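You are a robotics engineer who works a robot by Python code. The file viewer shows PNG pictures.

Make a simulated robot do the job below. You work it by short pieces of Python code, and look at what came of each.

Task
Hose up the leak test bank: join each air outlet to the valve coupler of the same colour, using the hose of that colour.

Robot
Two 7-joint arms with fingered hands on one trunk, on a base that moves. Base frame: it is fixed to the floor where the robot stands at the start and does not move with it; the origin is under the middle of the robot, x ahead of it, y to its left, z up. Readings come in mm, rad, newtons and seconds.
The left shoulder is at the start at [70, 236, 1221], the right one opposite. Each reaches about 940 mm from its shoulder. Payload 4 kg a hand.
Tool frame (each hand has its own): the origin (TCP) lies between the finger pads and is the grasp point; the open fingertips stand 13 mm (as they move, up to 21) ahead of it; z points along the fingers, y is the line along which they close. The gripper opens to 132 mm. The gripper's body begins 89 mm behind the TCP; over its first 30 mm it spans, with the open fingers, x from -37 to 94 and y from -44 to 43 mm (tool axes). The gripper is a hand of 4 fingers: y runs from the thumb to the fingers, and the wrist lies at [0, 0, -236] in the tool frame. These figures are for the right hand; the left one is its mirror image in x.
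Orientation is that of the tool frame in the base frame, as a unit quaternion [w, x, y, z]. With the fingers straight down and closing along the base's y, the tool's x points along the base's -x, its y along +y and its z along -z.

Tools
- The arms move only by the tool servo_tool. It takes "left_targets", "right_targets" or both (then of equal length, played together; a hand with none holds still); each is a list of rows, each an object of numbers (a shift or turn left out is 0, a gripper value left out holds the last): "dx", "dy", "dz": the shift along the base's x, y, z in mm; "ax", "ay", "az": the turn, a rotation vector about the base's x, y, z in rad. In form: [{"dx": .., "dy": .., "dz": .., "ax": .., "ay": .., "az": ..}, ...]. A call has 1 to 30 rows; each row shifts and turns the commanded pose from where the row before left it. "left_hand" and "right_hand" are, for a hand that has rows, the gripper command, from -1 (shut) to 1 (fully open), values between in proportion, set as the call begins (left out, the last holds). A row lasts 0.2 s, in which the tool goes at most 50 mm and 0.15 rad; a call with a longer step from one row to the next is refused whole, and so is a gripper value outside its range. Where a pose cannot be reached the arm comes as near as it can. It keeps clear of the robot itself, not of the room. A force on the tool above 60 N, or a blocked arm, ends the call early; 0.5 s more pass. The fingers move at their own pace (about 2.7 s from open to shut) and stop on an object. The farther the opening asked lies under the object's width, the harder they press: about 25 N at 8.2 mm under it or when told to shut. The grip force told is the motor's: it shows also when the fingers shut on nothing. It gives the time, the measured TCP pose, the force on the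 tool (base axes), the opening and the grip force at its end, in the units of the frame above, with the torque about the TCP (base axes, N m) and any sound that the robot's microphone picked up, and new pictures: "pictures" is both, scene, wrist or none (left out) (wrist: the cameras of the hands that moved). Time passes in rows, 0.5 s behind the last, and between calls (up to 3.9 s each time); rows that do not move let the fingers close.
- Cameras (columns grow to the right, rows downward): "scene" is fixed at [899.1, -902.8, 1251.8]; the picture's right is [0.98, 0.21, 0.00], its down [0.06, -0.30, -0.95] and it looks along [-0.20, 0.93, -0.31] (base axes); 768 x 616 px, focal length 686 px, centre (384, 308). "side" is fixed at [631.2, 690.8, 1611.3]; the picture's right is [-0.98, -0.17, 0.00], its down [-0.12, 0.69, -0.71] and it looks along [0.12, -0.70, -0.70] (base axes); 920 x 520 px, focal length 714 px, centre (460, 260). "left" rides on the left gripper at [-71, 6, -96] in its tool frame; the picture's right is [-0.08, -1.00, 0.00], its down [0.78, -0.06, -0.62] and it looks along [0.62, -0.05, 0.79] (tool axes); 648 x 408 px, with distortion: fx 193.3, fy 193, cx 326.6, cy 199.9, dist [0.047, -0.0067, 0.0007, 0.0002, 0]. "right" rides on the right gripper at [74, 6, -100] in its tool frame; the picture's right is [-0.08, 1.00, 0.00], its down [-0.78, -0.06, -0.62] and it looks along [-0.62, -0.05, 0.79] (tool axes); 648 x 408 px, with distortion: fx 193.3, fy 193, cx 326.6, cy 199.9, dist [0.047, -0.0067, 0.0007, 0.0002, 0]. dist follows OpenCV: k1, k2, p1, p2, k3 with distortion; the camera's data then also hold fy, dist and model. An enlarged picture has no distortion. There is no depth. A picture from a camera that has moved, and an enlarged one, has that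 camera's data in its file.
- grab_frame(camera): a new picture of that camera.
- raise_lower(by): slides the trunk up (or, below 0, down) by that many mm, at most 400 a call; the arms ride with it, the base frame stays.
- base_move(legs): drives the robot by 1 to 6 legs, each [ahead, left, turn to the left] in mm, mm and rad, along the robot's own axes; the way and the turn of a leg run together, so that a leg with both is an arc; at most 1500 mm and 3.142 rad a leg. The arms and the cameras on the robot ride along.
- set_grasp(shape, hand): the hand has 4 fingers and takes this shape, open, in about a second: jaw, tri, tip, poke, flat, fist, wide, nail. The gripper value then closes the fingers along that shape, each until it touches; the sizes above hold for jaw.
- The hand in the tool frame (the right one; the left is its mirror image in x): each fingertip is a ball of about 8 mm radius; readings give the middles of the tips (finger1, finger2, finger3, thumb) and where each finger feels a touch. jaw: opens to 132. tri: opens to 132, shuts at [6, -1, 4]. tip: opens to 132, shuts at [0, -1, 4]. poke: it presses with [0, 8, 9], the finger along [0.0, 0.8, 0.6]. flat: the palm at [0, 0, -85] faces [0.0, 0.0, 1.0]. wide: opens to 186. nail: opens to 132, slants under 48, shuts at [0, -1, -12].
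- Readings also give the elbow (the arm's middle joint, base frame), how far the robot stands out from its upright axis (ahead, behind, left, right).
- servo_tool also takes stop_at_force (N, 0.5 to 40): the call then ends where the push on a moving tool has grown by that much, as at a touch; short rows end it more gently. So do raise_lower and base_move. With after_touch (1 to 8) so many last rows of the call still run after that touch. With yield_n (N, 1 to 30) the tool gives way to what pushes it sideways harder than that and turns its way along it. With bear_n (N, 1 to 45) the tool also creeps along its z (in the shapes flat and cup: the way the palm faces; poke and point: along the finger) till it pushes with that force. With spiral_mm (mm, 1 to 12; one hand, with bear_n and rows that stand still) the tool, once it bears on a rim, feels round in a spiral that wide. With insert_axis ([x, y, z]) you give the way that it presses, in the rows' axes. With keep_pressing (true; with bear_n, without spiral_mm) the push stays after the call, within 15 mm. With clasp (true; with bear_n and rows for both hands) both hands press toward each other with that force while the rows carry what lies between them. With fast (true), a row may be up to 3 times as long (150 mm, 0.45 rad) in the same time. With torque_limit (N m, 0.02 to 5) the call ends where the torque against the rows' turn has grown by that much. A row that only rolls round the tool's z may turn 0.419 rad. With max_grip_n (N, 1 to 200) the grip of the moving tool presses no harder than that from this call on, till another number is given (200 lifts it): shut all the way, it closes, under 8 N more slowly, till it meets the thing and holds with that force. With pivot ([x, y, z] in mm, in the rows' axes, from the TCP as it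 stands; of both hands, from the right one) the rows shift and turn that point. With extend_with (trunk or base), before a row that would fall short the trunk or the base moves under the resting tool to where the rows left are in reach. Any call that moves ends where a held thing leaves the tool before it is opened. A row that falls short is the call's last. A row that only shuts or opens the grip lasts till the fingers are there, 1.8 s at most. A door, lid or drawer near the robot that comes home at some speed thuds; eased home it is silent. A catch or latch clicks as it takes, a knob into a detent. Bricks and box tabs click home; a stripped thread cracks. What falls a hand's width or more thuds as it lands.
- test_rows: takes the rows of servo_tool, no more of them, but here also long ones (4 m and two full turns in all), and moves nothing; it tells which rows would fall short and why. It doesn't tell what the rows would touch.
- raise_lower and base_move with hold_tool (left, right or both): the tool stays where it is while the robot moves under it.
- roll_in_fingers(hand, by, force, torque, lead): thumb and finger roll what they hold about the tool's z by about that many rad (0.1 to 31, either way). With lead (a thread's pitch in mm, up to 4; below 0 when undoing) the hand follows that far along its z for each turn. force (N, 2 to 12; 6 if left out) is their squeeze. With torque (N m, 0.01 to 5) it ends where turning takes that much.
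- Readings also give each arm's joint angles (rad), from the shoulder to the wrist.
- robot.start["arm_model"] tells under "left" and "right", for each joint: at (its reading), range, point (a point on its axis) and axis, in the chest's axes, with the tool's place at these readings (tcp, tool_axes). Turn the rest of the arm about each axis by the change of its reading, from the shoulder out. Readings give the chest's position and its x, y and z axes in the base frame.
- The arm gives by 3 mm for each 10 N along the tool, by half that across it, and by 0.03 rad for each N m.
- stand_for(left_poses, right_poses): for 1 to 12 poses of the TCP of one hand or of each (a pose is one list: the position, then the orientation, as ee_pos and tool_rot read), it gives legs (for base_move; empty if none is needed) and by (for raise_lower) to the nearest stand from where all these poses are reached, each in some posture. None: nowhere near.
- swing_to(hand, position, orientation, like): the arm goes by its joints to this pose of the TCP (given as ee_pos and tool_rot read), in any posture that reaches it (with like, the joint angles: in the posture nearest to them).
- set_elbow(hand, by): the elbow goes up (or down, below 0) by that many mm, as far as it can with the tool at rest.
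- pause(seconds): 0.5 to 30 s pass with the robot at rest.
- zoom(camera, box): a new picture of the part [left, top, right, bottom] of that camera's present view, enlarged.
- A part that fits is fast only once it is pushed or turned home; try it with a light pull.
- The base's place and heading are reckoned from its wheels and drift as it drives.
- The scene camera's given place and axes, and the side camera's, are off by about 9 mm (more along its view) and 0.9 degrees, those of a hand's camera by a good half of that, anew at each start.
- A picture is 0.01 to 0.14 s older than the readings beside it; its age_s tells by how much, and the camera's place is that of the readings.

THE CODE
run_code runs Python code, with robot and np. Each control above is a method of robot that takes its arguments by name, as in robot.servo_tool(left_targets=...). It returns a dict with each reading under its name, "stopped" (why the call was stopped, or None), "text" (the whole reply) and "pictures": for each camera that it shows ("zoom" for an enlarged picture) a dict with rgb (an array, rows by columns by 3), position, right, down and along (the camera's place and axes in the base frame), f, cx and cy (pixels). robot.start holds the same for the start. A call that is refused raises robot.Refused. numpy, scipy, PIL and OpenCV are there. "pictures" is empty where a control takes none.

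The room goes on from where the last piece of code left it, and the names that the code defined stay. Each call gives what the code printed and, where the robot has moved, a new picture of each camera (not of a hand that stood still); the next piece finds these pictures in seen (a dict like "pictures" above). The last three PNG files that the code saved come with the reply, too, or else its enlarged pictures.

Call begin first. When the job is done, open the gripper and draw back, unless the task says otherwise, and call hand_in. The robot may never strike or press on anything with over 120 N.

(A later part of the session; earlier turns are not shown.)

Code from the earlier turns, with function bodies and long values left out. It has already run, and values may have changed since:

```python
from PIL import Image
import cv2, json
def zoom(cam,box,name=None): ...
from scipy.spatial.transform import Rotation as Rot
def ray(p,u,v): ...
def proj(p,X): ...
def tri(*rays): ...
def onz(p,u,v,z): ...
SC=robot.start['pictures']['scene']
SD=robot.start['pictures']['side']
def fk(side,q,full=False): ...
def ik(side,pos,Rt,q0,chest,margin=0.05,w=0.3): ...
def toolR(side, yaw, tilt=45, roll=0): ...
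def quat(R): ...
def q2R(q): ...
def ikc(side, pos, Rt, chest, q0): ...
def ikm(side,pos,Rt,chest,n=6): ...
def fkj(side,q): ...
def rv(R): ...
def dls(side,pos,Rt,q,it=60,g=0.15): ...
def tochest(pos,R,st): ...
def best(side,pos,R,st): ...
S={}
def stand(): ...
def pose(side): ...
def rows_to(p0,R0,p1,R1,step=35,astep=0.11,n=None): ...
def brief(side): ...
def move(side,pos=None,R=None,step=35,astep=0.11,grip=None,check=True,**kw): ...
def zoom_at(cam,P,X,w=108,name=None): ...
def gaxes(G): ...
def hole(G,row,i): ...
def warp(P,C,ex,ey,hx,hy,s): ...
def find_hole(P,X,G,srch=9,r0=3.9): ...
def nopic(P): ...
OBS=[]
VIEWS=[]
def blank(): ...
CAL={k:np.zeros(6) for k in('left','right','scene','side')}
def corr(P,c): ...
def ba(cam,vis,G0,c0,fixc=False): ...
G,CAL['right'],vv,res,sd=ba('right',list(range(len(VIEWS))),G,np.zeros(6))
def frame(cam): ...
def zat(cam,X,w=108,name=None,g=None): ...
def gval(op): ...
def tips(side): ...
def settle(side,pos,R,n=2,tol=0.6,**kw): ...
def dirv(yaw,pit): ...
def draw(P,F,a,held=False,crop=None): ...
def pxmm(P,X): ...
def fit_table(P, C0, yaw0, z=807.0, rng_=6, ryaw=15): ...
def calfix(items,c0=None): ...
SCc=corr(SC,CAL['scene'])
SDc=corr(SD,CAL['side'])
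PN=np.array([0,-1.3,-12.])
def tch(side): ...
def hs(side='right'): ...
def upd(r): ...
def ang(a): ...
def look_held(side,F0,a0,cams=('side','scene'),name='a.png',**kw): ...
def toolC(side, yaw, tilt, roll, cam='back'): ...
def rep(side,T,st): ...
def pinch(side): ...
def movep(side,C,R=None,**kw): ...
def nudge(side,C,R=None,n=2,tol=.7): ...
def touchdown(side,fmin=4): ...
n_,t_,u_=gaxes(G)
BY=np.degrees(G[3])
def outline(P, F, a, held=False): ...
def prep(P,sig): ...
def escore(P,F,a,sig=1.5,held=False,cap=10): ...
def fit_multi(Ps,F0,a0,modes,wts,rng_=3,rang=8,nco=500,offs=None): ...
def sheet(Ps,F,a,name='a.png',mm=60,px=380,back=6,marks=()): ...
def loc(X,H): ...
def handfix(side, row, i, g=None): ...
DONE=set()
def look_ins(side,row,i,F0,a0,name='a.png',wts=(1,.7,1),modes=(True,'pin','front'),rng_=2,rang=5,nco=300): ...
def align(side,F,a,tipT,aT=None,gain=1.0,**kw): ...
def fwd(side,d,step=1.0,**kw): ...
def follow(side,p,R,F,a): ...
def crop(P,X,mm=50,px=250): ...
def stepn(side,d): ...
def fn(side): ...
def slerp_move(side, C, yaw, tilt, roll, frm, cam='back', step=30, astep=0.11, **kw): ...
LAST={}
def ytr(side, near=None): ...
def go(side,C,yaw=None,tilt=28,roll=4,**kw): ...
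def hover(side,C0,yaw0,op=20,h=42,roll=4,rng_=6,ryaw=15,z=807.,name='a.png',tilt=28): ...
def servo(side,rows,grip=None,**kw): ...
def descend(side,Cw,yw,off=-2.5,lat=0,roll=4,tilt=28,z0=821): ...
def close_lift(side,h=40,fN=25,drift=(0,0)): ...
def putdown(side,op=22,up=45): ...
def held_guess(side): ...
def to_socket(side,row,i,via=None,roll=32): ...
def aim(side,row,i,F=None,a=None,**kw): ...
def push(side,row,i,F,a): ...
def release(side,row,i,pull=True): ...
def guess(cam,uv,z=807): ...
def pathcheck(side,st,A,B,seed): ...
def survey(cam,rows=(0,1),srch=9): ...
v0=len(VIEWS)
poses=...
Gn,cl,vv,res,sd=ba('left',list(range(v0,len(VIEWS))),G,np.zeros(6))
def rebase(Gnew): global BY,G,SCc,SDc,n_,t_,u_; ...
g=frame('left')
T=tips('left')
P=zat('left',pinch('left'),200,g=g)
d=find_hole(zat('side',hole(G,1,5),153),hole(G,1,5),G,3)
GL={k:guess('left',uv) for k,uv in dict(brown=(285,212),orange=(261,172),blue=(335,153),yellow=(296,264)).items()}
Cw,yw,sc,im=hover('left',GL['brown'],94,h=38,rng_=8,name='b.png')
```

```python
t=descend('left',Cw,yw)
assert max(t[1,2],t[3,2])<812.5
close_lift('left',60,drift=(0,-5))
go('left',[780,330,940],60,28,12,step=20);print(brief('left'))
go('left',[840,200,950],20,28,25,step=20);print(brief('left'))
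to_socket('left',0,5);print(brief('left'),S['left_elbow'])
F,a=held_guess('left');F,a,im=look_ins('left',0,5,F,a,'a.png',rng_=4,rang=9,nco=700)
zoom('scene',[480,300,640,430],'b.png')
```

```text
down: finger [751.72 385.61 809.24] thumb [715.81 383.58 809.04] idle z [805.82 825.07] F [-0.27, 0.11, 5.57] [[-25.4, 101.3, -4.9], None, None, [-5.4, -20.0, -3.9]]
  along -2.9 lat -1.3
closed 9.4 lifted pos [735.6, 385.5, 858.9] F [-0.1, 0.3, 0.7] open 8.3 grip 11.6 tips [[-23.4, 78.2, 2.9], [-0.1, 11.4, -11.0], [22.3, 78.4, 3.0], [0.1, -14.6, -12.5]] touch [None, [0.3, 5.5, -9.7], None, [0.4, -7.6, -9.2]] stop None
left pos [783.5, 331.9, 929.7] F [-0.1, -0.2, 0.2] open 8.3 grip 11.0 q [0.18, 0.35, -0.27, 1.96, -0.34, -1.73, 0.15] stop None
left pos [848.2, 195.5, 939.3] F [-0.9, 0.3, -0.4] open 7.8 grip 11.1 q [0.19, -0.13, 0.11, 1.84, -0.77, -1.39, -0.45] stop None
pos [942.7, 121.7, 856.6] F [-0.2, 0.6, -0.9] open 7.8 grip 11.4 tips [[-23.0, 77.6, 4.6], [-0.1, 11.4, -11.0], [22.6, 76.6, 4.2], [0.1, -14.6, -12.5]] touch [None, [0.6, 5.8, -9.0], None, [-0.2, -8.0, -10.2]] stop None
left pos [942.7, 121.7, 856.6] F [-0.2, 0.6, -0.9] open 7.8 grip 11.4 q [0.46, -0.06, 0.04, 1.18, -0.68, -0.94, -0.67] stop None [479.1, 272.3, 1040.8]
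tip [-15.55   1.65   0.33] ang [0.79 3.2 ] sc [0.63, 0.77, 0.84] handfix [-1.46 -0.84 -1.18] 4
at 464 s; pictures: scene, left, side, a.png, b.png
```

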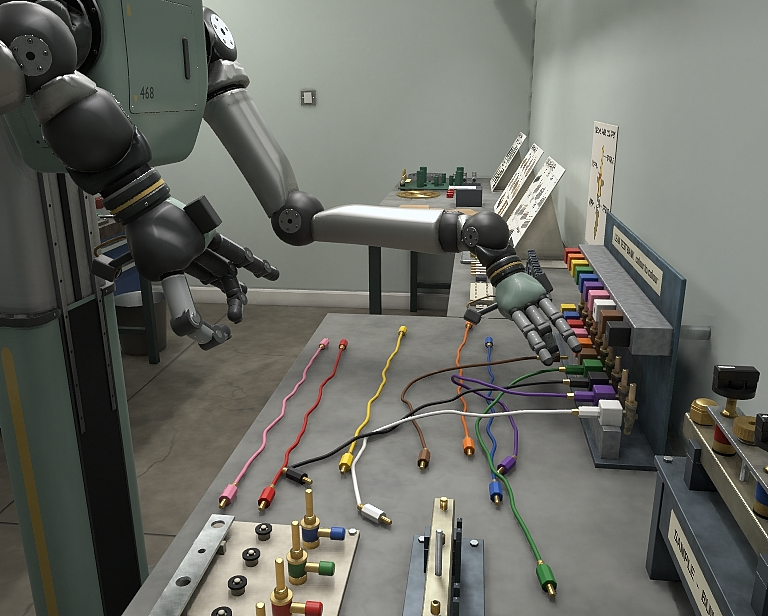

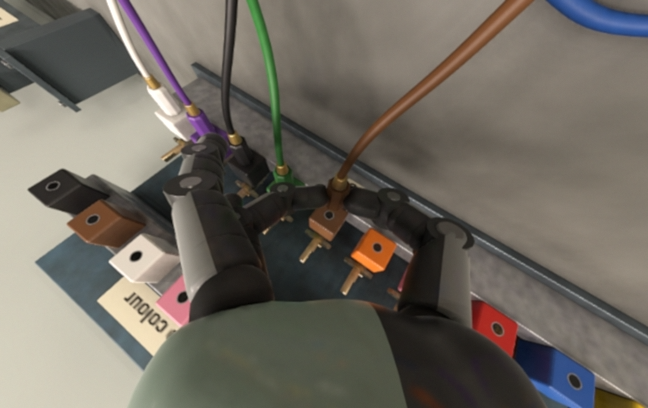

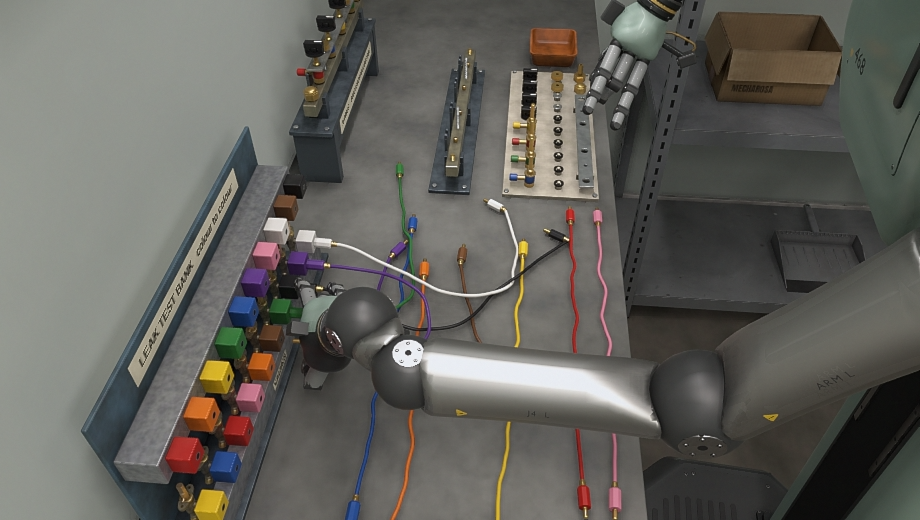

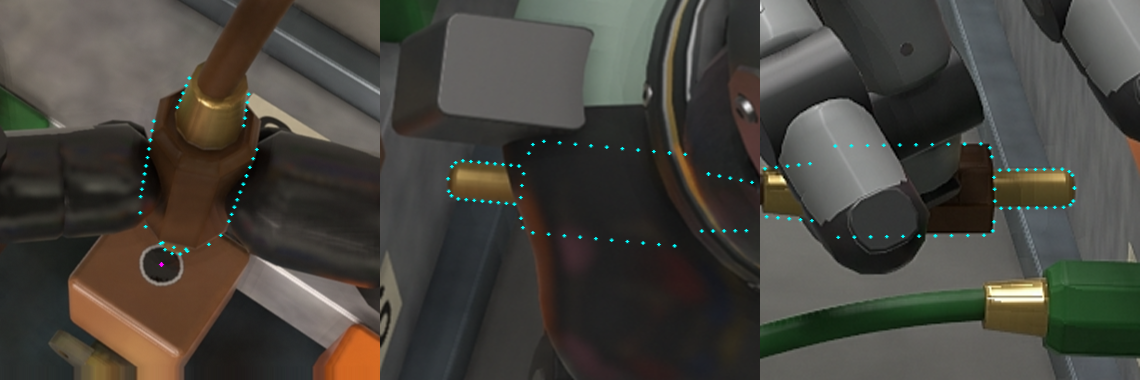

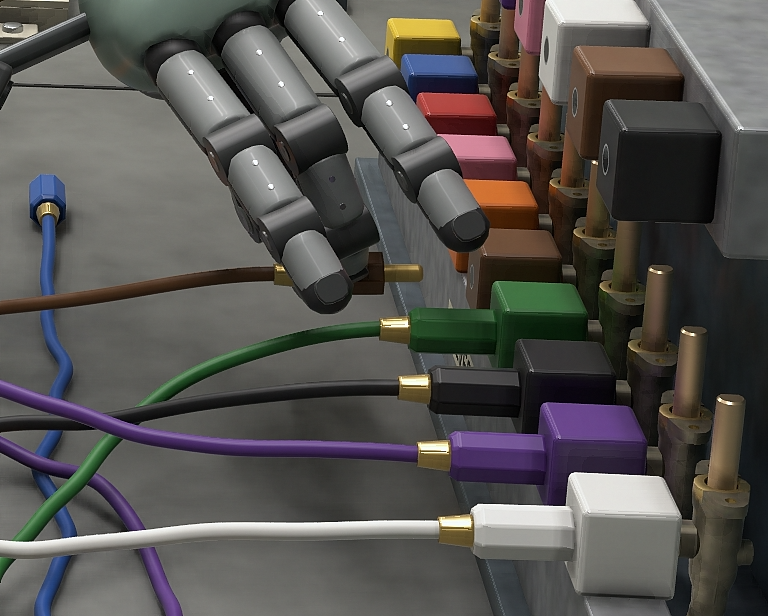

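```python
import shutil
def insert(side,row,i,F=None,a=None,**kw):
    F,a=aim(side,row,i,F,a,**kw);shutil.copy('a.png','b.png');e=loc(F+13*a,hole(G,row,i));LAST['Fa']=(F,a)
    assert np.hypot(e[1],e[2])<1.0
    ok=push(side,row,i,F,a);assert ok
    release(side,row,i)
    A=np.array(Image.open('a.png'));B=np.array(Image.open('b.png'))[-380:]
    B=cv2.resize(B,(750,250),interpolation=cv2.INTER_AREA);A=cv2.resize(A,(500,250),interpolation=cv2.INTER_AREA)
    os.remove('b.png');Image.fromarray(np.hstack([B,A])).save('a.png')
import os
insert('left',0,5,F,a)
go('left',[830,260,950],40,28,15)
go('left',[785,410,890],92,28,4);print(brief('left'))
Cw,yw,sc,im=hover('left',GL['orange'],88,h=38,rng_=8,name='c.png')
```

```text
tip [-5.09 -1.95  0.74] ang [-0.01  0.8 ] sc [0.66, 0.38, 0.82] handfix [-2.04 -0.22 -0.92] 3
tip [-3.48  1.82  1.35] ang [3.19 6.4 ] sc [0.58, 0.24, 0.78] handfix [-0.56  0.07 -2.41] 3
tip [-2.81  0.84  1.  ] ang [4.39 5.  ] sc [0.68, 0.1, 0.79] handfix [-0.74 -0.27 -1.89] 3
tip [-2.83  0.19 -0.3 ] ang [2.09 2.3 ] sc [0.69, 0.28, 0.79] handfix [-1.01 -0.   -2.44] 4
first stop at [ 3.33 -0.55  0.4 ] [-0.3, -1.1, 0.9]
Traceback (most recent call last):
  File "code61", line 12, in <module>
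    insert('left',0,5,F,a)
    ~~~~~~^^^^^^^^^^^^^^^^
  File "code61", line 6, in insert
    ok=push(side,row,i,F,a);assert ok
                                   ^^
AssertionError
at 473 s; pictures: scene, left, side, b.png, a.png
```

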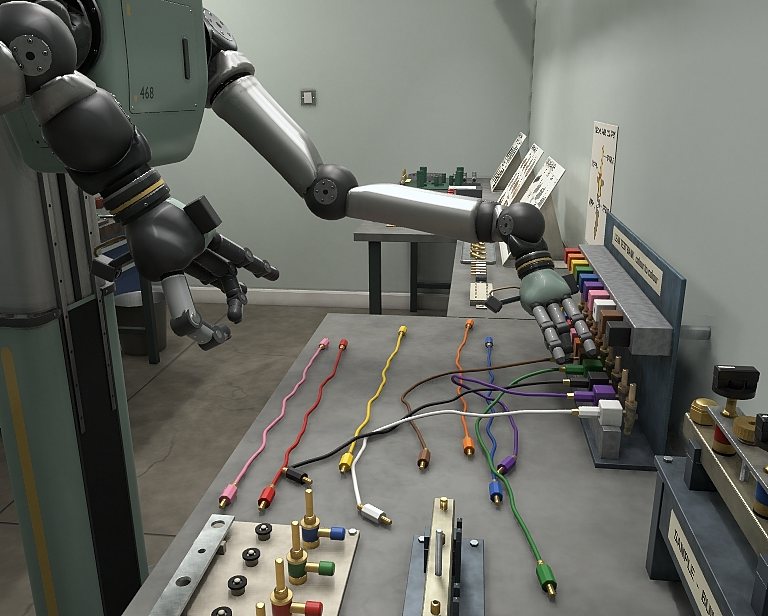

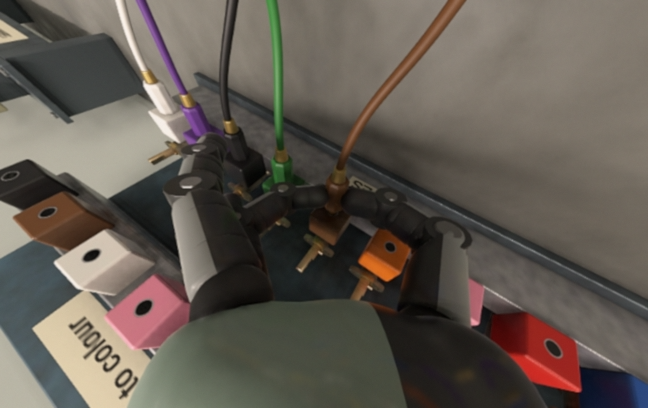

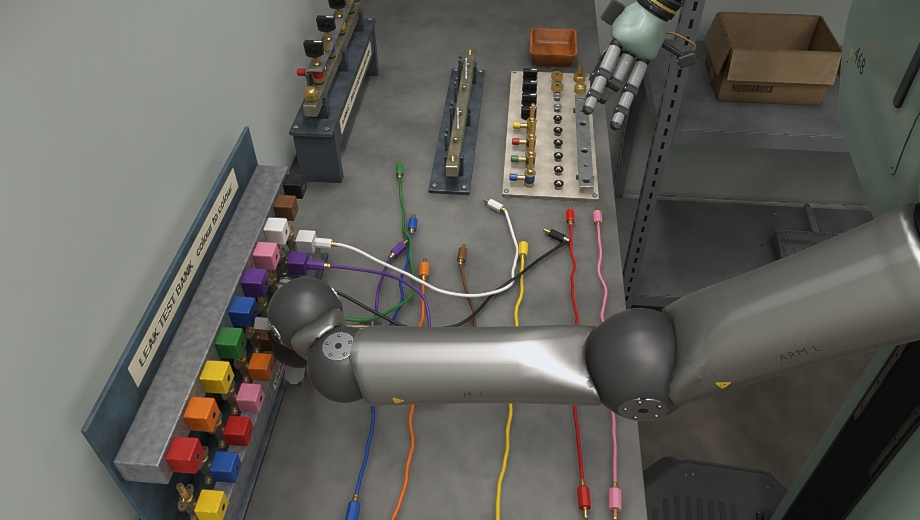

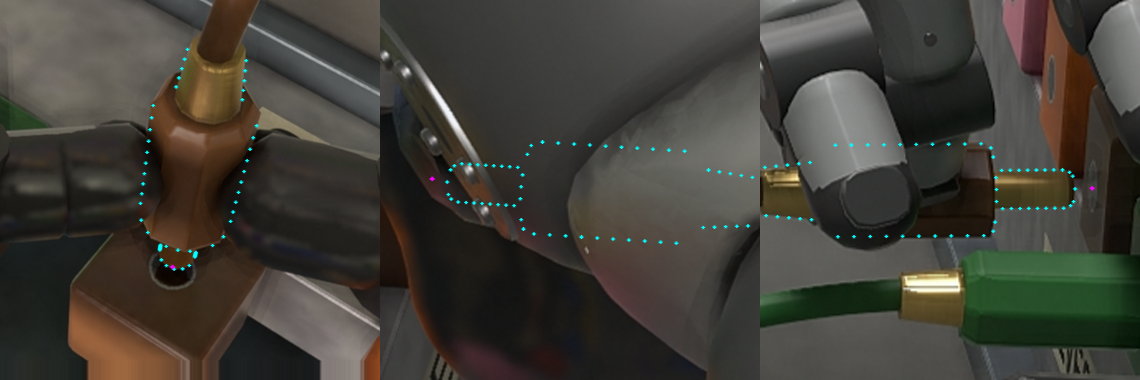

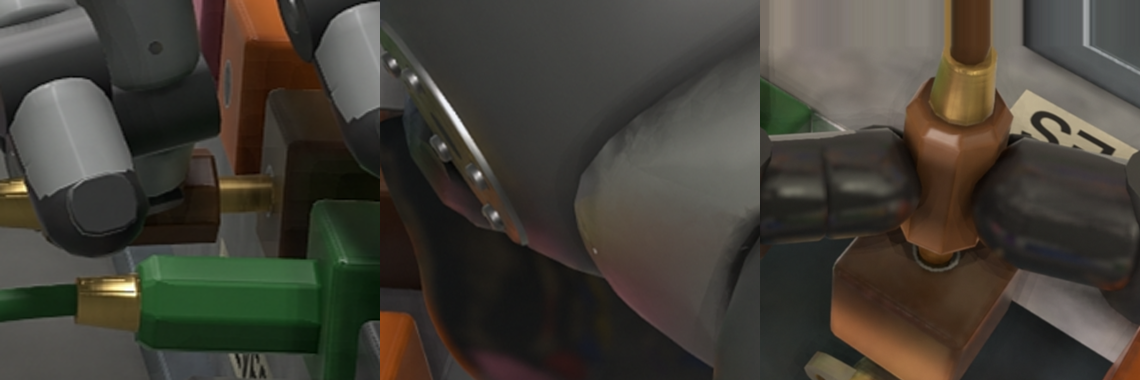

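```python
H=hole(G,0,5);print(ytr('left'),hs('left'),loc(pinch('left'),H))
def blockgap(side):
    p,R=pose(side);sg=1 if side=='left' else -1
    return [round(float(-(p+R@np.array([sg*55,y,-116])-G[:3])@n_),1) for y in(-15,15)]
print('block gap',blockgap('left'))
def retilt(side,to=28):
    y=ytr(side);p,R=pose(side);best=None
    for s in(1,-1):
        R1=R@Rot.from_euler('y',s*np.radians(to-y[1])).as_matrix();tl=np.degrees(np.arcsin(R1[:,2]@n_))
        if best is None or abs(tl-to)<best[0]: best=(abs(tl-to),R1)
    R1=best[1];w=Rot.from_matrix(R1@R.T).as_rotvec();k=max(1,int(np.linalg.norm(w)/.025))
    return servo(side,[dict(ax=float(w[0]/k),ay=float(w[1]/k),az=float(w[2]/k))]*k+[{}],pivot=[float(x) for x in R@PN])
retilt('left',27);print(ytr('left'),hs('left'),loc(pinch('left'),H),blockgap('left'))
Image.fromarray(np.hstack([crop(zat(c,H-10*n_,128),H-12*n_,60,380) for c in('scene','side','left')])).save('a.png')
```

```text
[ 6.62 16.82 31.88] pos [960.7, 121.8, 856.0] F [-0.3, -1.1, 0.9] open 5.8 grip 21.4 tips [[-23.0, 77.6, 4.6], [-0.1, 10.8, -10.1], [22.6, 76.6, 4.2], [0.1, -13.0, -12.9]] touch [None, [2.6, 6.6, -5.0], None, [0.1, -7.2, -6.8]] stop stopped in row 10 (left hand): the force on the tool changed by as much as was asked; the commanded pose now lies on the row's line, as far along as the tool got [-22.98   1.44   4.05]
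block gap [2.5, 1.8]
[ 6.58 26.71 31.89] pos [962.8, 123.1, 855.3] F [-2.1, -3.0, -1.3] open 4.7 grip 24.7 tips [[-23.0, 77.6, 4.6], [-0.1, 10.8, -10.1], [22.8, 78.7, 4.1], [0.1, -13.0, -12.9]] touch [None, [3.6, 6.0, -4.4], None, [2.1, -7.9, -5.8]] stop None [-22.68   2.09   2.69] [22.3, 21.6]
at 475 s; pictures: scene, left, side, a.png
```

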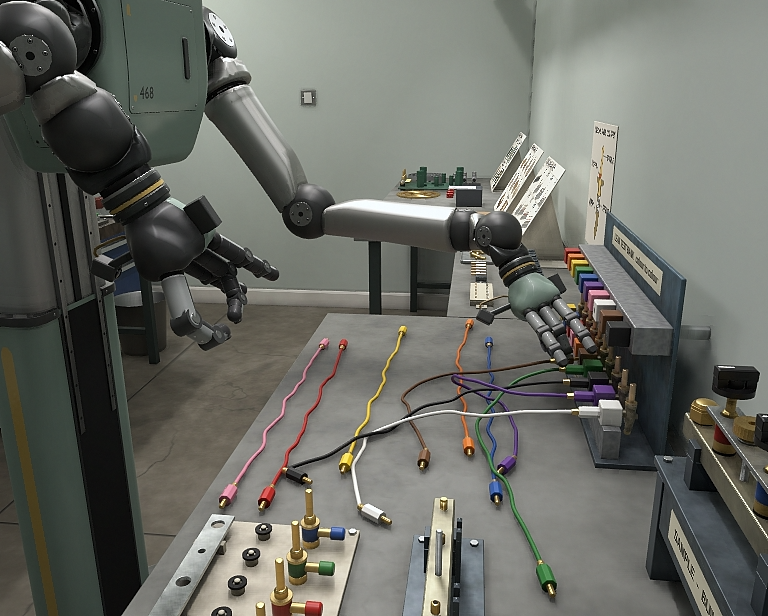

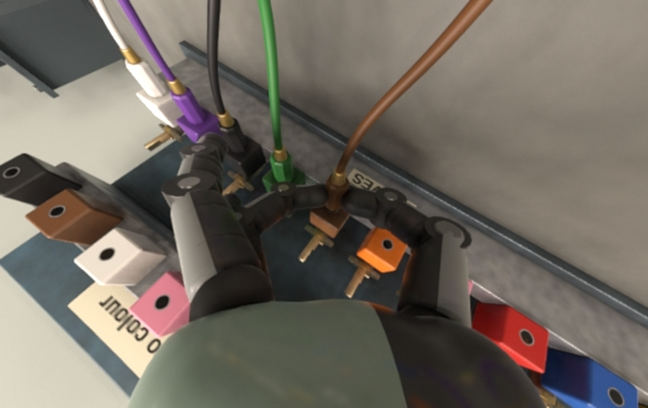

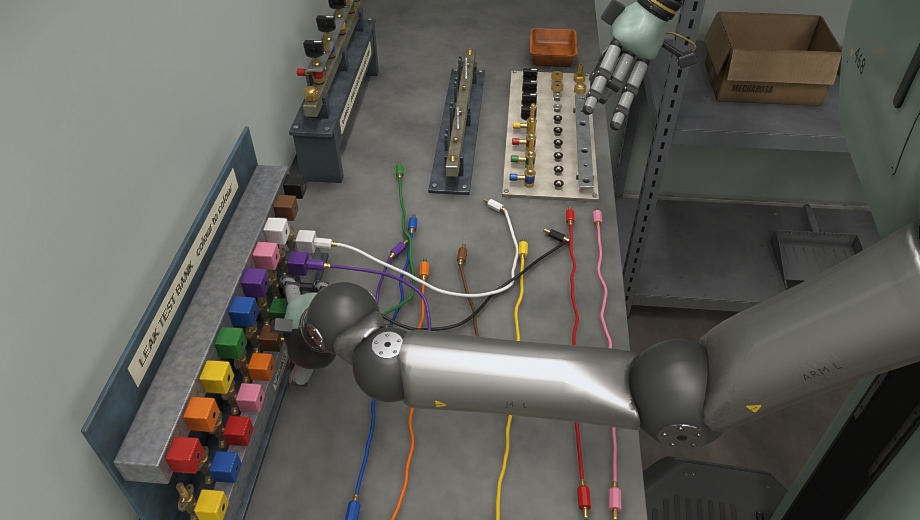

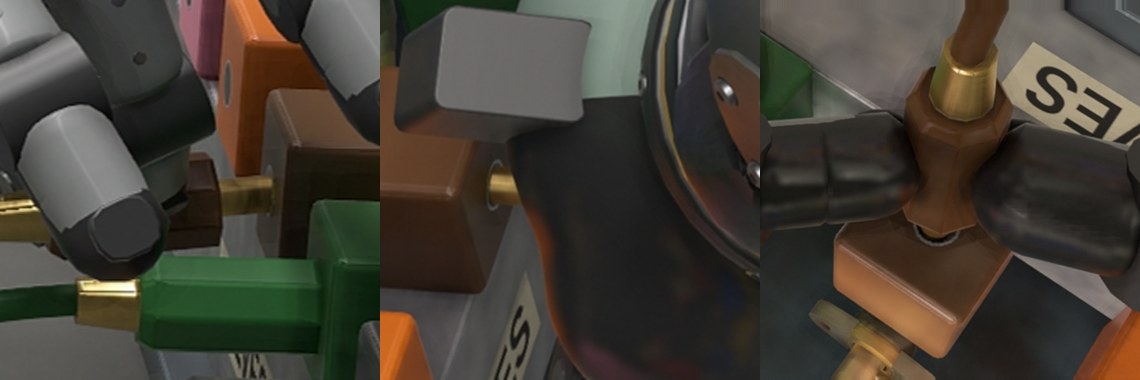

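```python
servo('left',[{}]*3,grip=-1,max_grip_n=10);print(hs('left'))
_outline=outline
def outline(P,F,a,held=False):
    X,N,W=_outline(P,F,a,held)
    return X,N,W*((X-G[:3])@n_<-0.5)+1e-9
F,a,im=look_ins('left',0,5,H-8.5*n_+[0,0,-1],dirv(np.radians(BY+3),np.radians(8)),'a.png',wts=(1,.3,1),rng_=2,rang=5,nco=600)
print(loc(F,H),loc(F-15*a,H),loc(pinch('left'),H))
```

```text
pos [962.8, 123.3, 855.7] F [-2.9, -2.3, -1.3] open 5.0 grip 10.2 tips [[-23.0, 77.6, 4.6], [0.3, 10.5, -8.7], [22.8, 78.7, 4.1], [0.1, -13.6, -12.8]] touch [None, [3.3, 7.2, -3.6], None, [0.2, -7.9, -8.6]] stop None
tip [4.3  0.14 0.29] ang [4.39 5.6 ] sc [0.61, 0.39, 0.79] handfix [-0.37  0.15 -1.02] 3
[-8.6  -0.86 -0.99] [-23.48  -2.01  -2.46] [-22.67   2.3    3.08]
at 476 s; pictures: scene, side, a.png
```

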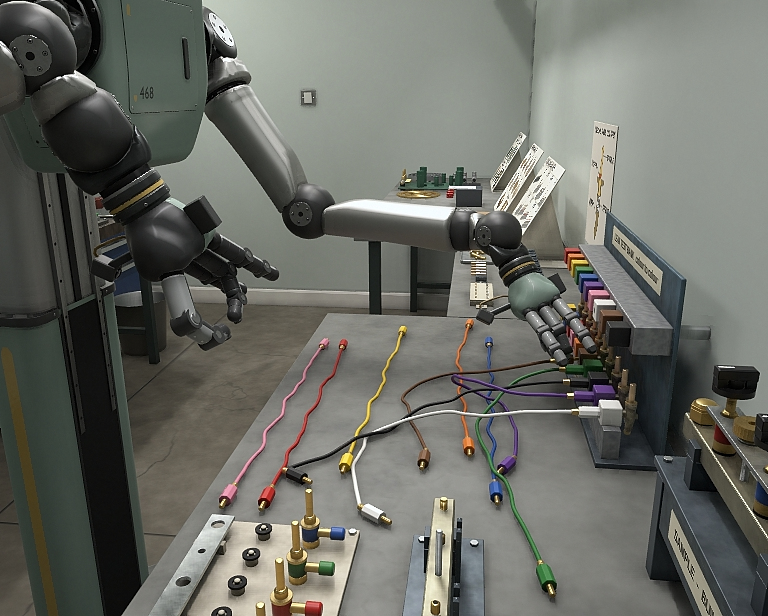

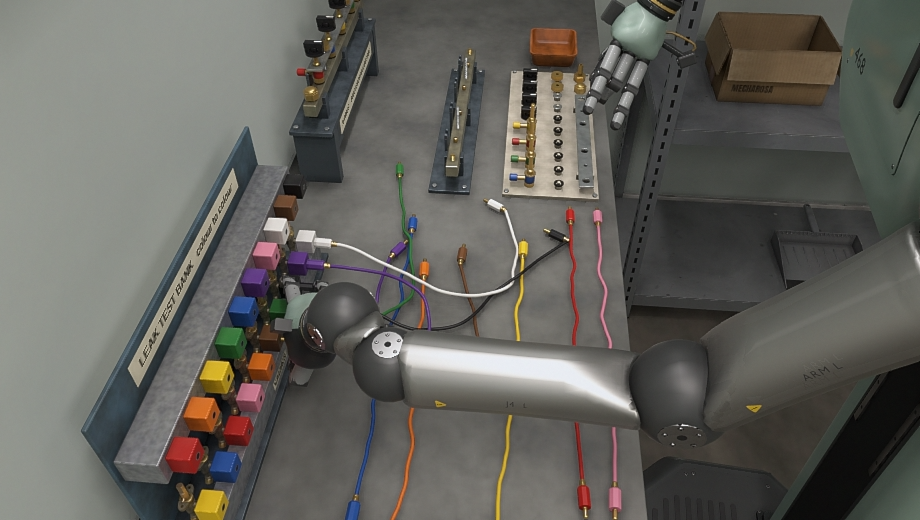

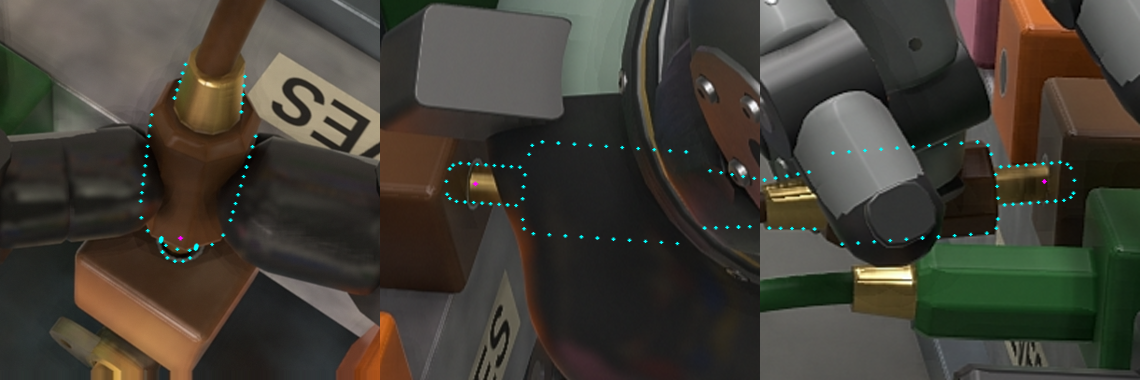

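```python
retilt('left',22);print(hs('left'))
for k in range(3):
    stepn('left',1.3);print(loc(pinch('left'),H),S['left_mean force'],S['left_opening'])
    if fn('left')<-5: break
ims=[np.hstack([crop(zat(c,H-10*n_,128),H-12*n_,60,300) for c in('scene','left')])]
servo('left',[{}]*4,grip=gval(19),max_grip_n=200);print(hs('left'))
ims.append(np.hstack([crop(zat(c,H-10*n_,128),H-12*n_,60,300) for c in('scene','left')]))
Image.fromarray(np.hstack(ims)).save('a.png')
```

```text
pos [962.4, 122.4, 857.1] F [-1.4, -1.2, 0.3] open 5.1 grip 9.6 tips [[-23.0, 77.6, 4.6], [-0.5, 11.2, -10.3], [22.8, 78.7, 4.1], [0.1, -13.6, -12.8]] touch [None, [3.0, 5.4, -4.8], None, [1.3, -7.5, -6.6]] stop None
[-21.95   0.66   4.61] [-4.45, -1.27, -0.37] 6.6
[-21.76   0.55   4.41] [-5.41, -1.1, -0.4] 6.7
pos [962.9, 121.3, 856.8] F [-0.3, 0.8, 0.5] open 19.8 grip 0.1 tips [[-22.8, 102.1, -12.4], [-0.2, 18.2, -11.0], [22.7, 103.4, -12.8], [0.3, -18.4, -13.1]] touch None stop None
at 481 s; pictures: scene, left, side, a.png
```

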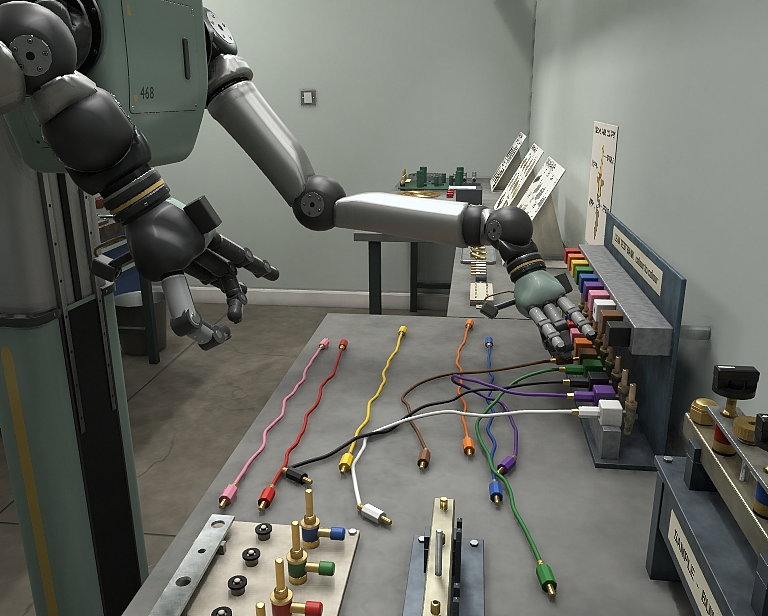

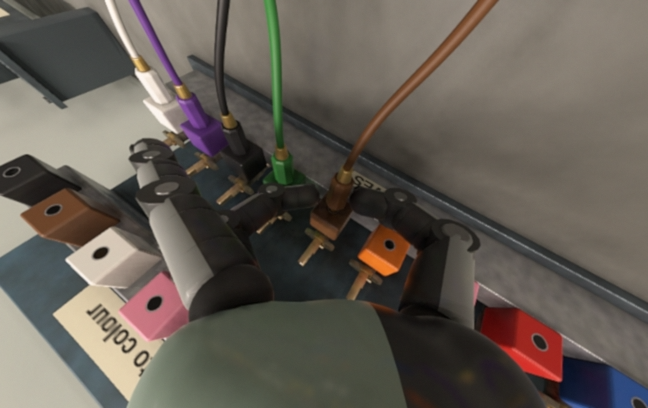

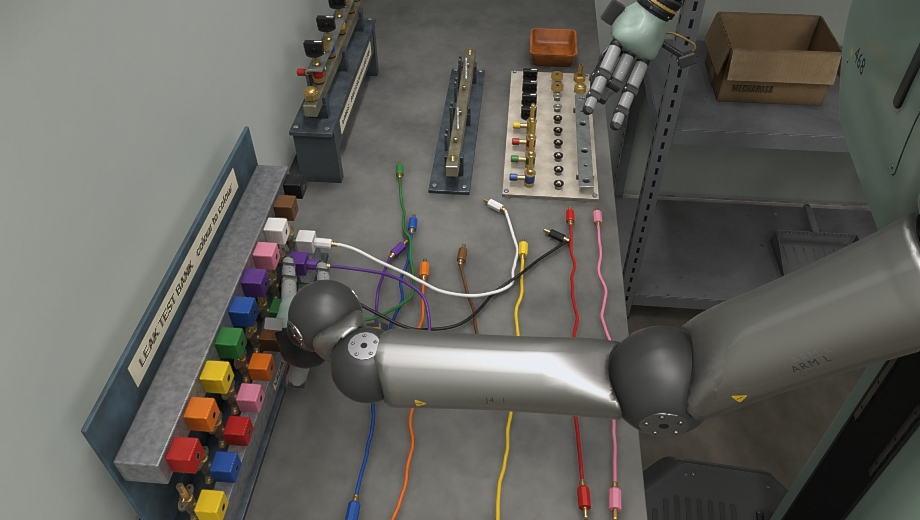

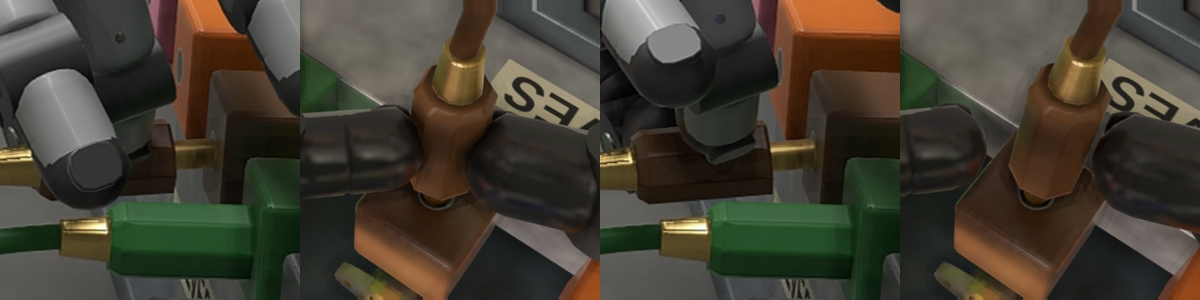

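```python
def push_home(side,row,i):
    H=hole(G,row,i);snap=False;log=[];after=0
    for k in range(13):
        r=stepn(side,3.0 if k<2 and not snap else 1.8);f=fn(side);log.append((round(float(loc(pinch(side),H)[0]),1),round(f,1)))
        if snap: after+=1
        if 'snap' in r['text']: snap=True
        if r['stopped'] or f<-24 or (after>=1 and f<-13.5): break
    print('push',log,'snap',snap,'lateral',S.get(side+'_mean force'),S[side+'_opening'],blockgap(side))
    return snap
R=toolC('left',BY,28,34)
nudge('left',H-24*n_+1.0*t_+[0,0,.7],R,n=2);print(loc(pinch('left'),H),hs('left'))
servo('left',[{}]*6,grip=-1,max_grip_n=25);print(hs('left'))
ok=push_home('left',0,5)
if ok: release('left',0,5)
```

```text
[-24.9    0.95   1.33] pos [960.8, 121.4, 854.3] F [-0.1, -0.5, 0.1] open 19.8 grip 0.1 tips [[-22.8, 102.1, -12.4], [-0.2, 18.2, -11.0], [23.8, 102.7, -12.0], [0.3, -18.4, -13.1]] touch None stop None
pos [960.7, 121.4, 854.0] F [-1.5, 0.7, 0.4] open 7.9 grip 14.3 tips [[-23.6, 80.0, 3.8], [1.0, 11.0, -10.9], [23.0, 80.7, 2.2], [0.0, -14.8, -12.2]] touch [None, [0.3, 6.7, -7.6], None, [-1.0, -8.1, -10.0]] stop None
push [(-24.1, -5.5), (-23.5, -10.6), (-22.3, -13.7), (-21.5, -16.9), (-21.1, -19.8), (-20.3, -22.6), (-20.4, -24.9)] snap False lateral [-24.81, -2.2, 0.16] 8.6 [19.4, 19.4]
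at 490 s; pictures: scene, left, side
```

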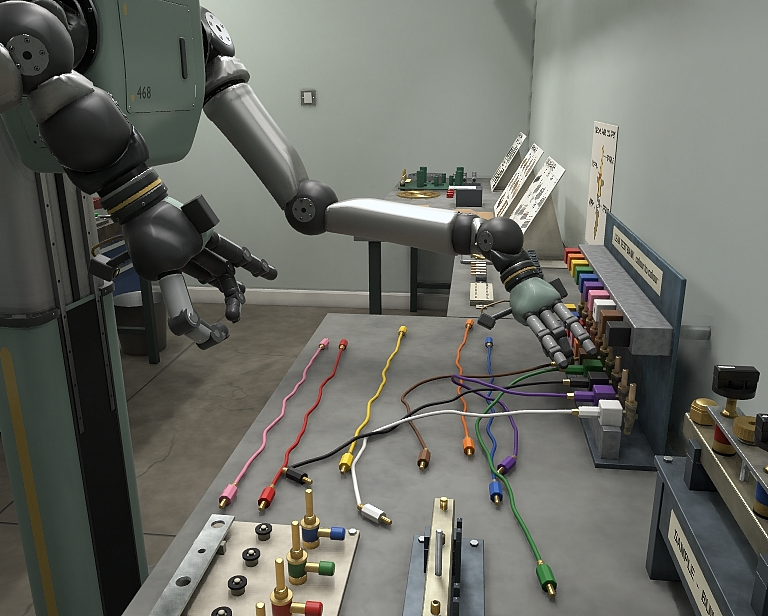

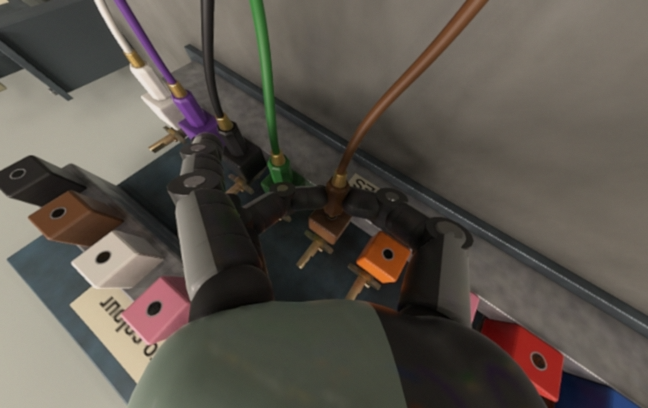

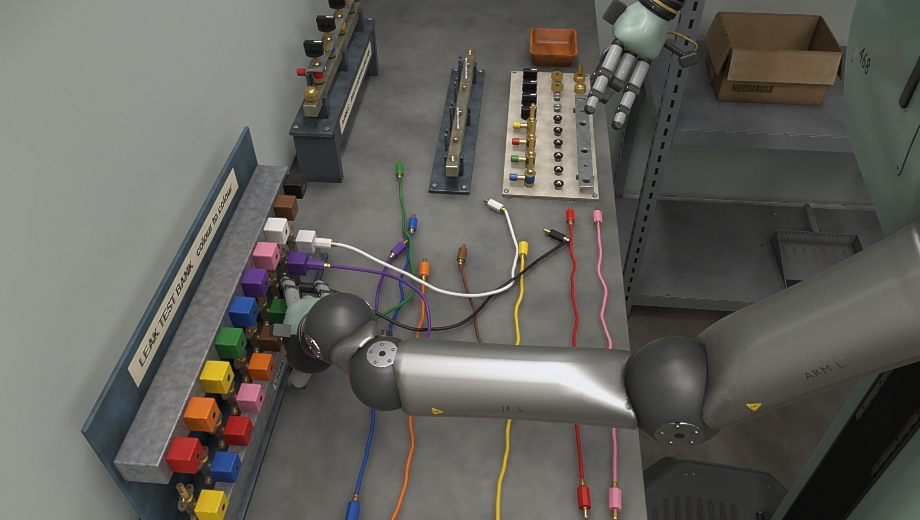

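```python
im0=np.hstack([crop(zat(c,H-10*n_,128),H-12*n_,60,380) for c in('left','side','scene')])
for d in(-5,-3,-2): stepn('left',d);print(S['left_mean force'],S['left_wrist_torque'],loc(pinch('left'),H))
print(hs('left'))
F,a,im=look_ins('left',0,5,H-8*n_+[0,0,-1],dirv(np.radians(BY+2),np.radians(5)),None,wts=(1,.3,1),rng_=2,rang=6,nco=600)
print(loc(F,H),loc(F-15*a,H),loc(pinch('left'),H))
Image.fromarray(np.vstack([im0,im])).save('a.png')
```

```text
[-16.89, -2.5, 0.07] [0.03, -0.13, 0.03] [-20.69  -1.61  -1.8 ]
[-10.26, -1.77, 0.27] [0.01, -0.06, 0.0] [-21.57  -0.11  -0.12]
[-6.81, -2.06, -0.35] [-0.01, -0.03, -0.02] [-21.85   0.1    0.39]
pos [963.8, 120.8, 853.3] F [-5.6, -2.5, -0.4] open 7.2 grip 24.7 tips [[-23.6, 80.0, 3.8], [-0.6, 11.5, -11.3], [23.0, 77.3, 4.2], [-0.8, -13.6, -12.6]] touch [None, [2.4, 6.6, -6.8], None, [0.4, -7.5, -9.1]] stop None
tip [5.03 0.01 1.09] ang [ 5.29 12.  ] sc [0.59, 0.44, 0.84] handfix [-1.15 -0.16 -2.14] 3
[-7.64 -1.16 -1.61] [-22.25  -2.5   -4.72] [-21.85   0.1    0.39]
at 493 s; pictures: scene, side, a.png
```

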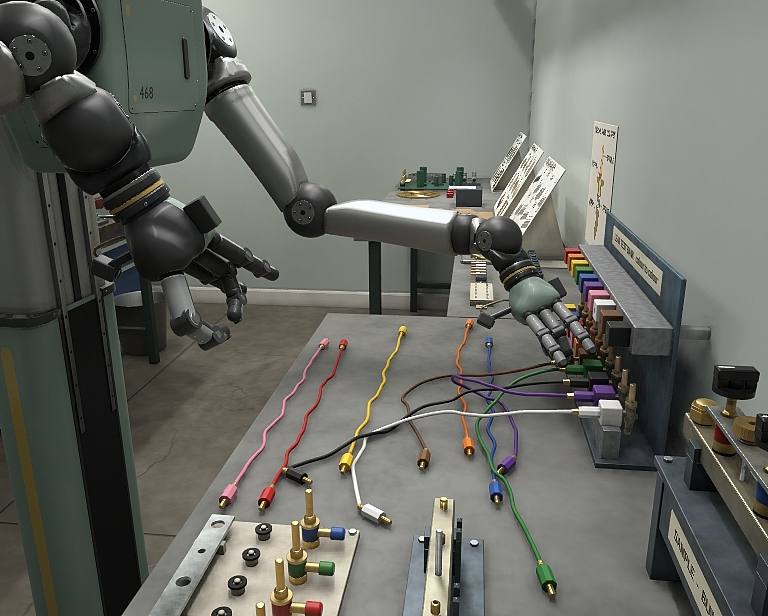

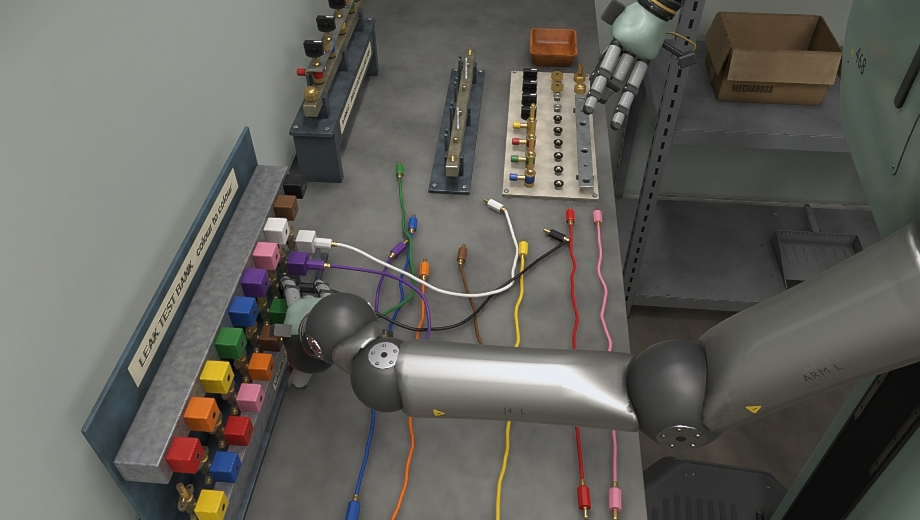

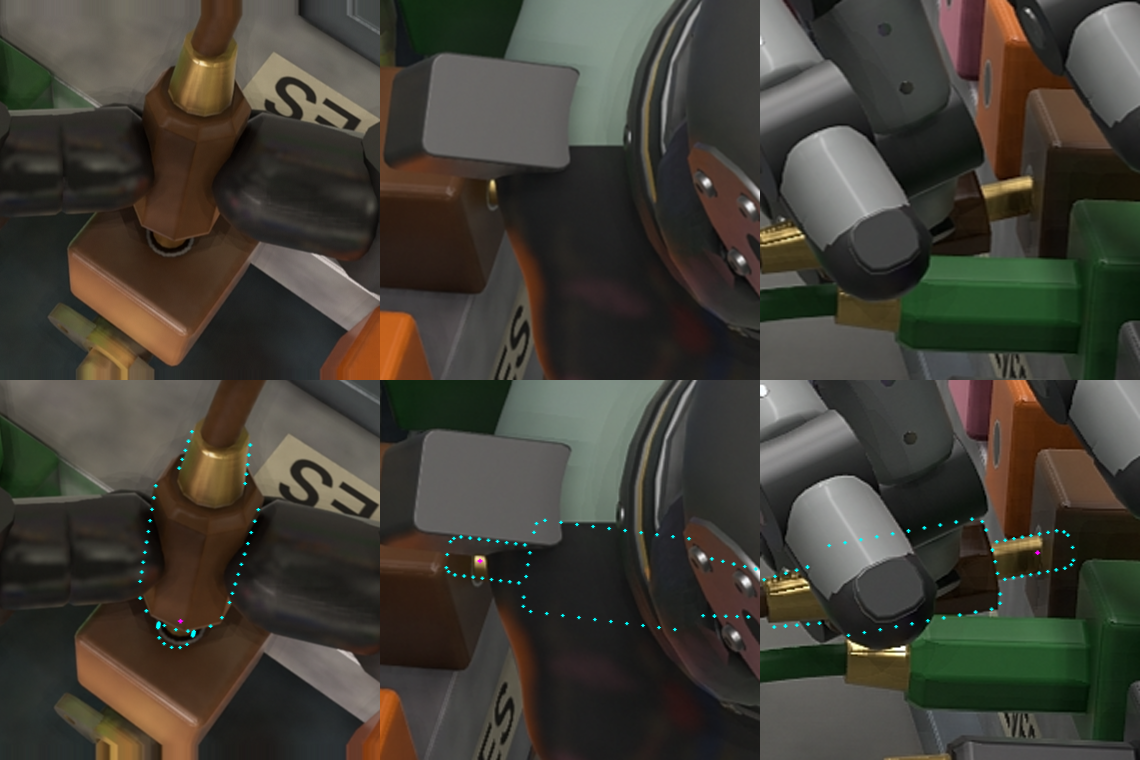

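```python
def stepv(side,d,dt=0,dz=0):
    s=n_*d+t_*dt;return servo(side,[dict(dx=float(s[0]),dy=float(s[1]),dz=float(dz)),{},{}])
def push_home(side,row,i,ref=None,fmax=22):
    H=hole(G,row,i);snap=False;log=[];after=0;ref=loc(pinch(side),H)[1:] if ref is None else np.array(ref)
    for k in range(14):
        e=np.clip((ref-loc(pinch(side),H)[1:])*.7,-1.2,1.2)*(not snap)
        r=stepv(side,2.5 if k<2 and not snap else 1.8,*e);f=fn(side);log.append((*np.round(loc(pinch(side),H)-np.r_[0,ref],1).tolist(),round(f,1)))
        if snap: after+=1
        if 'snap' in r['text']: snap=True
        if r['stopped'] or f<-fmax or (after>=1 and f<-14): break
    print('push',log,'snap',snap,'lateral',S.get(side+'_mean force'),S[side+'_opening'],blockgap(side))
    return snap
stepv('left',-1.5)
for k in range(3):
    e=loc(F-15*a,H)
    if np.hypot(e[1],e[2])<.9: break
    p,R=pose('left')
    for j in range(2): stepv('left',0,-e[1]/2,-e[2]/2)
    print(S['left_mean force'],loc(pinch('left'),H),S['left_opening'])
    F,a,im=look_ins('left',0,5,H-8*n_,n_,'a.png',wts=(1,.3,1),rng_=1.5,rang=5,nco=400);print(loc(F-15*a,H))
```

```text
[-1.8, -3.24, -2.55] [-22.49  -0.43   1.49] 6.0
tip [ 5.51 -1.2   1.14] ang [0.79 6.2 ] sc [0.59, 0.49, 0.81] handfix [-2.19 -0.85 -3.61] 2
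[-22.32  -1.59  -1.89]
[-1.4, -4.46, -5.42] [-22.18   4.07   3.89] 5.4
tip [5.53 0.26 0.46] ang [0.19 1.4 ] sc [0.63, 0.31, 0.82] handfix [ 1.04 -0.51 -2.42] 3
[-22.46   0.14  -0.21]
at 496 s; pictures: scene, left, side, a.png
```

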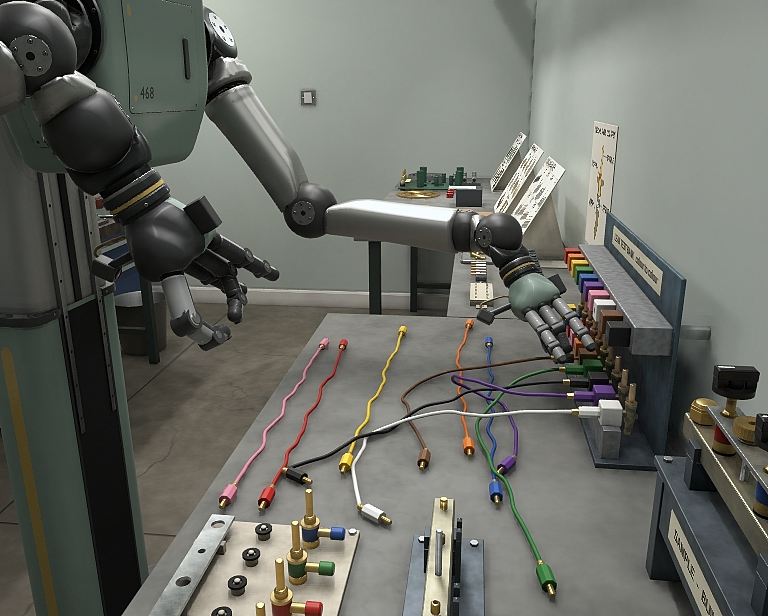

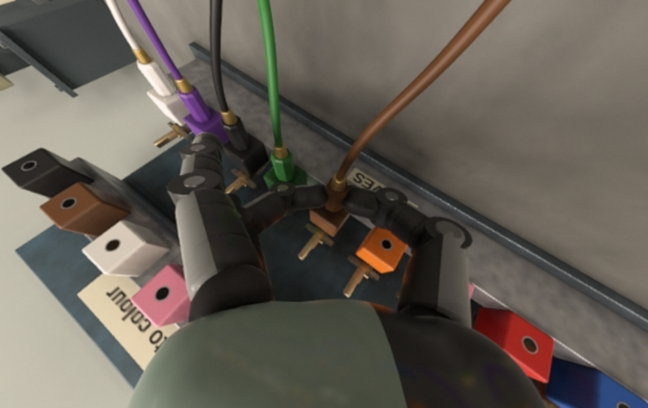

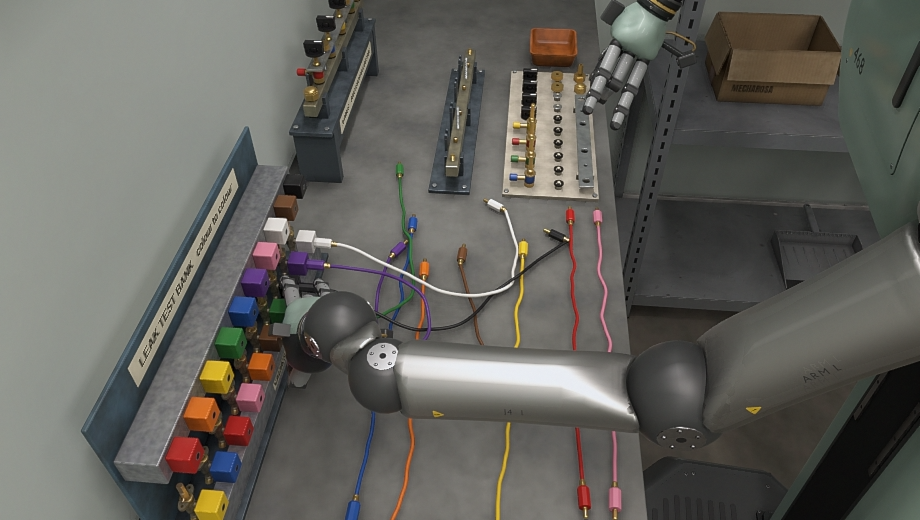

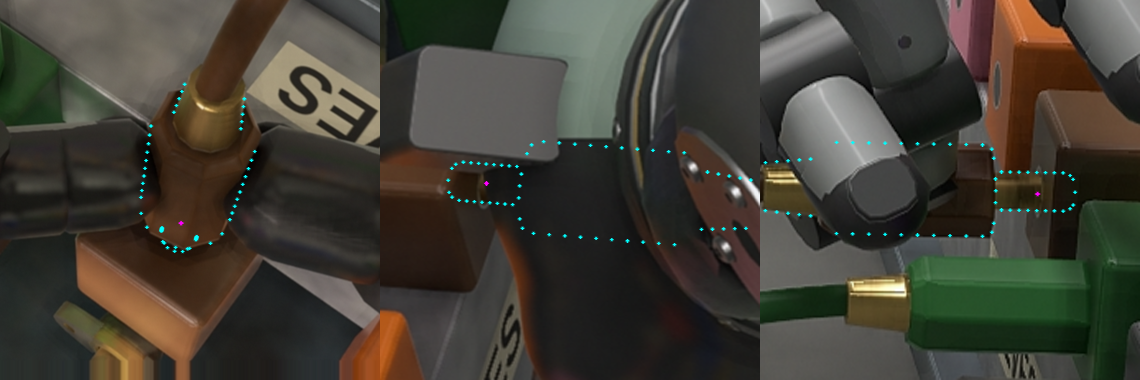

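```python
ok=push_home('left',0,5,ref=[3.3,3.6],fmax=24)
if ok: release('left',0,5)
else: Image.fromarray(np.hstack([crop(zat(c,H-10*n_,128),H-12*n_,60,380) for c in('left','scene')])).save('a.png')
```

```text
>> heard: snap
push [(-21.2, -0.5, 0.1, -3.9), (-18.6, -0.9, -0.8, -8.2), (-18.7, -0.1, 0.3, -9.6), (-18.6, -1.0, -0.8, -11.9), (-15.4, -0.3, -1.1, -10.8), (-14.0, -0.2, -0.1, -10.9), (-13.9, -0.2, -0.1, -13.4), (-13.8, -0.2, 0.8, -17.2)] snap True lateral [-16.86, -4.39, -3.08] 5.8 [12.4, 12.4]
pull [(-13.9, -10.9), (-14.3, -0.6), (-14.5, 3.1)]
at 510 s; pictures: scene, left, side, a.png
```

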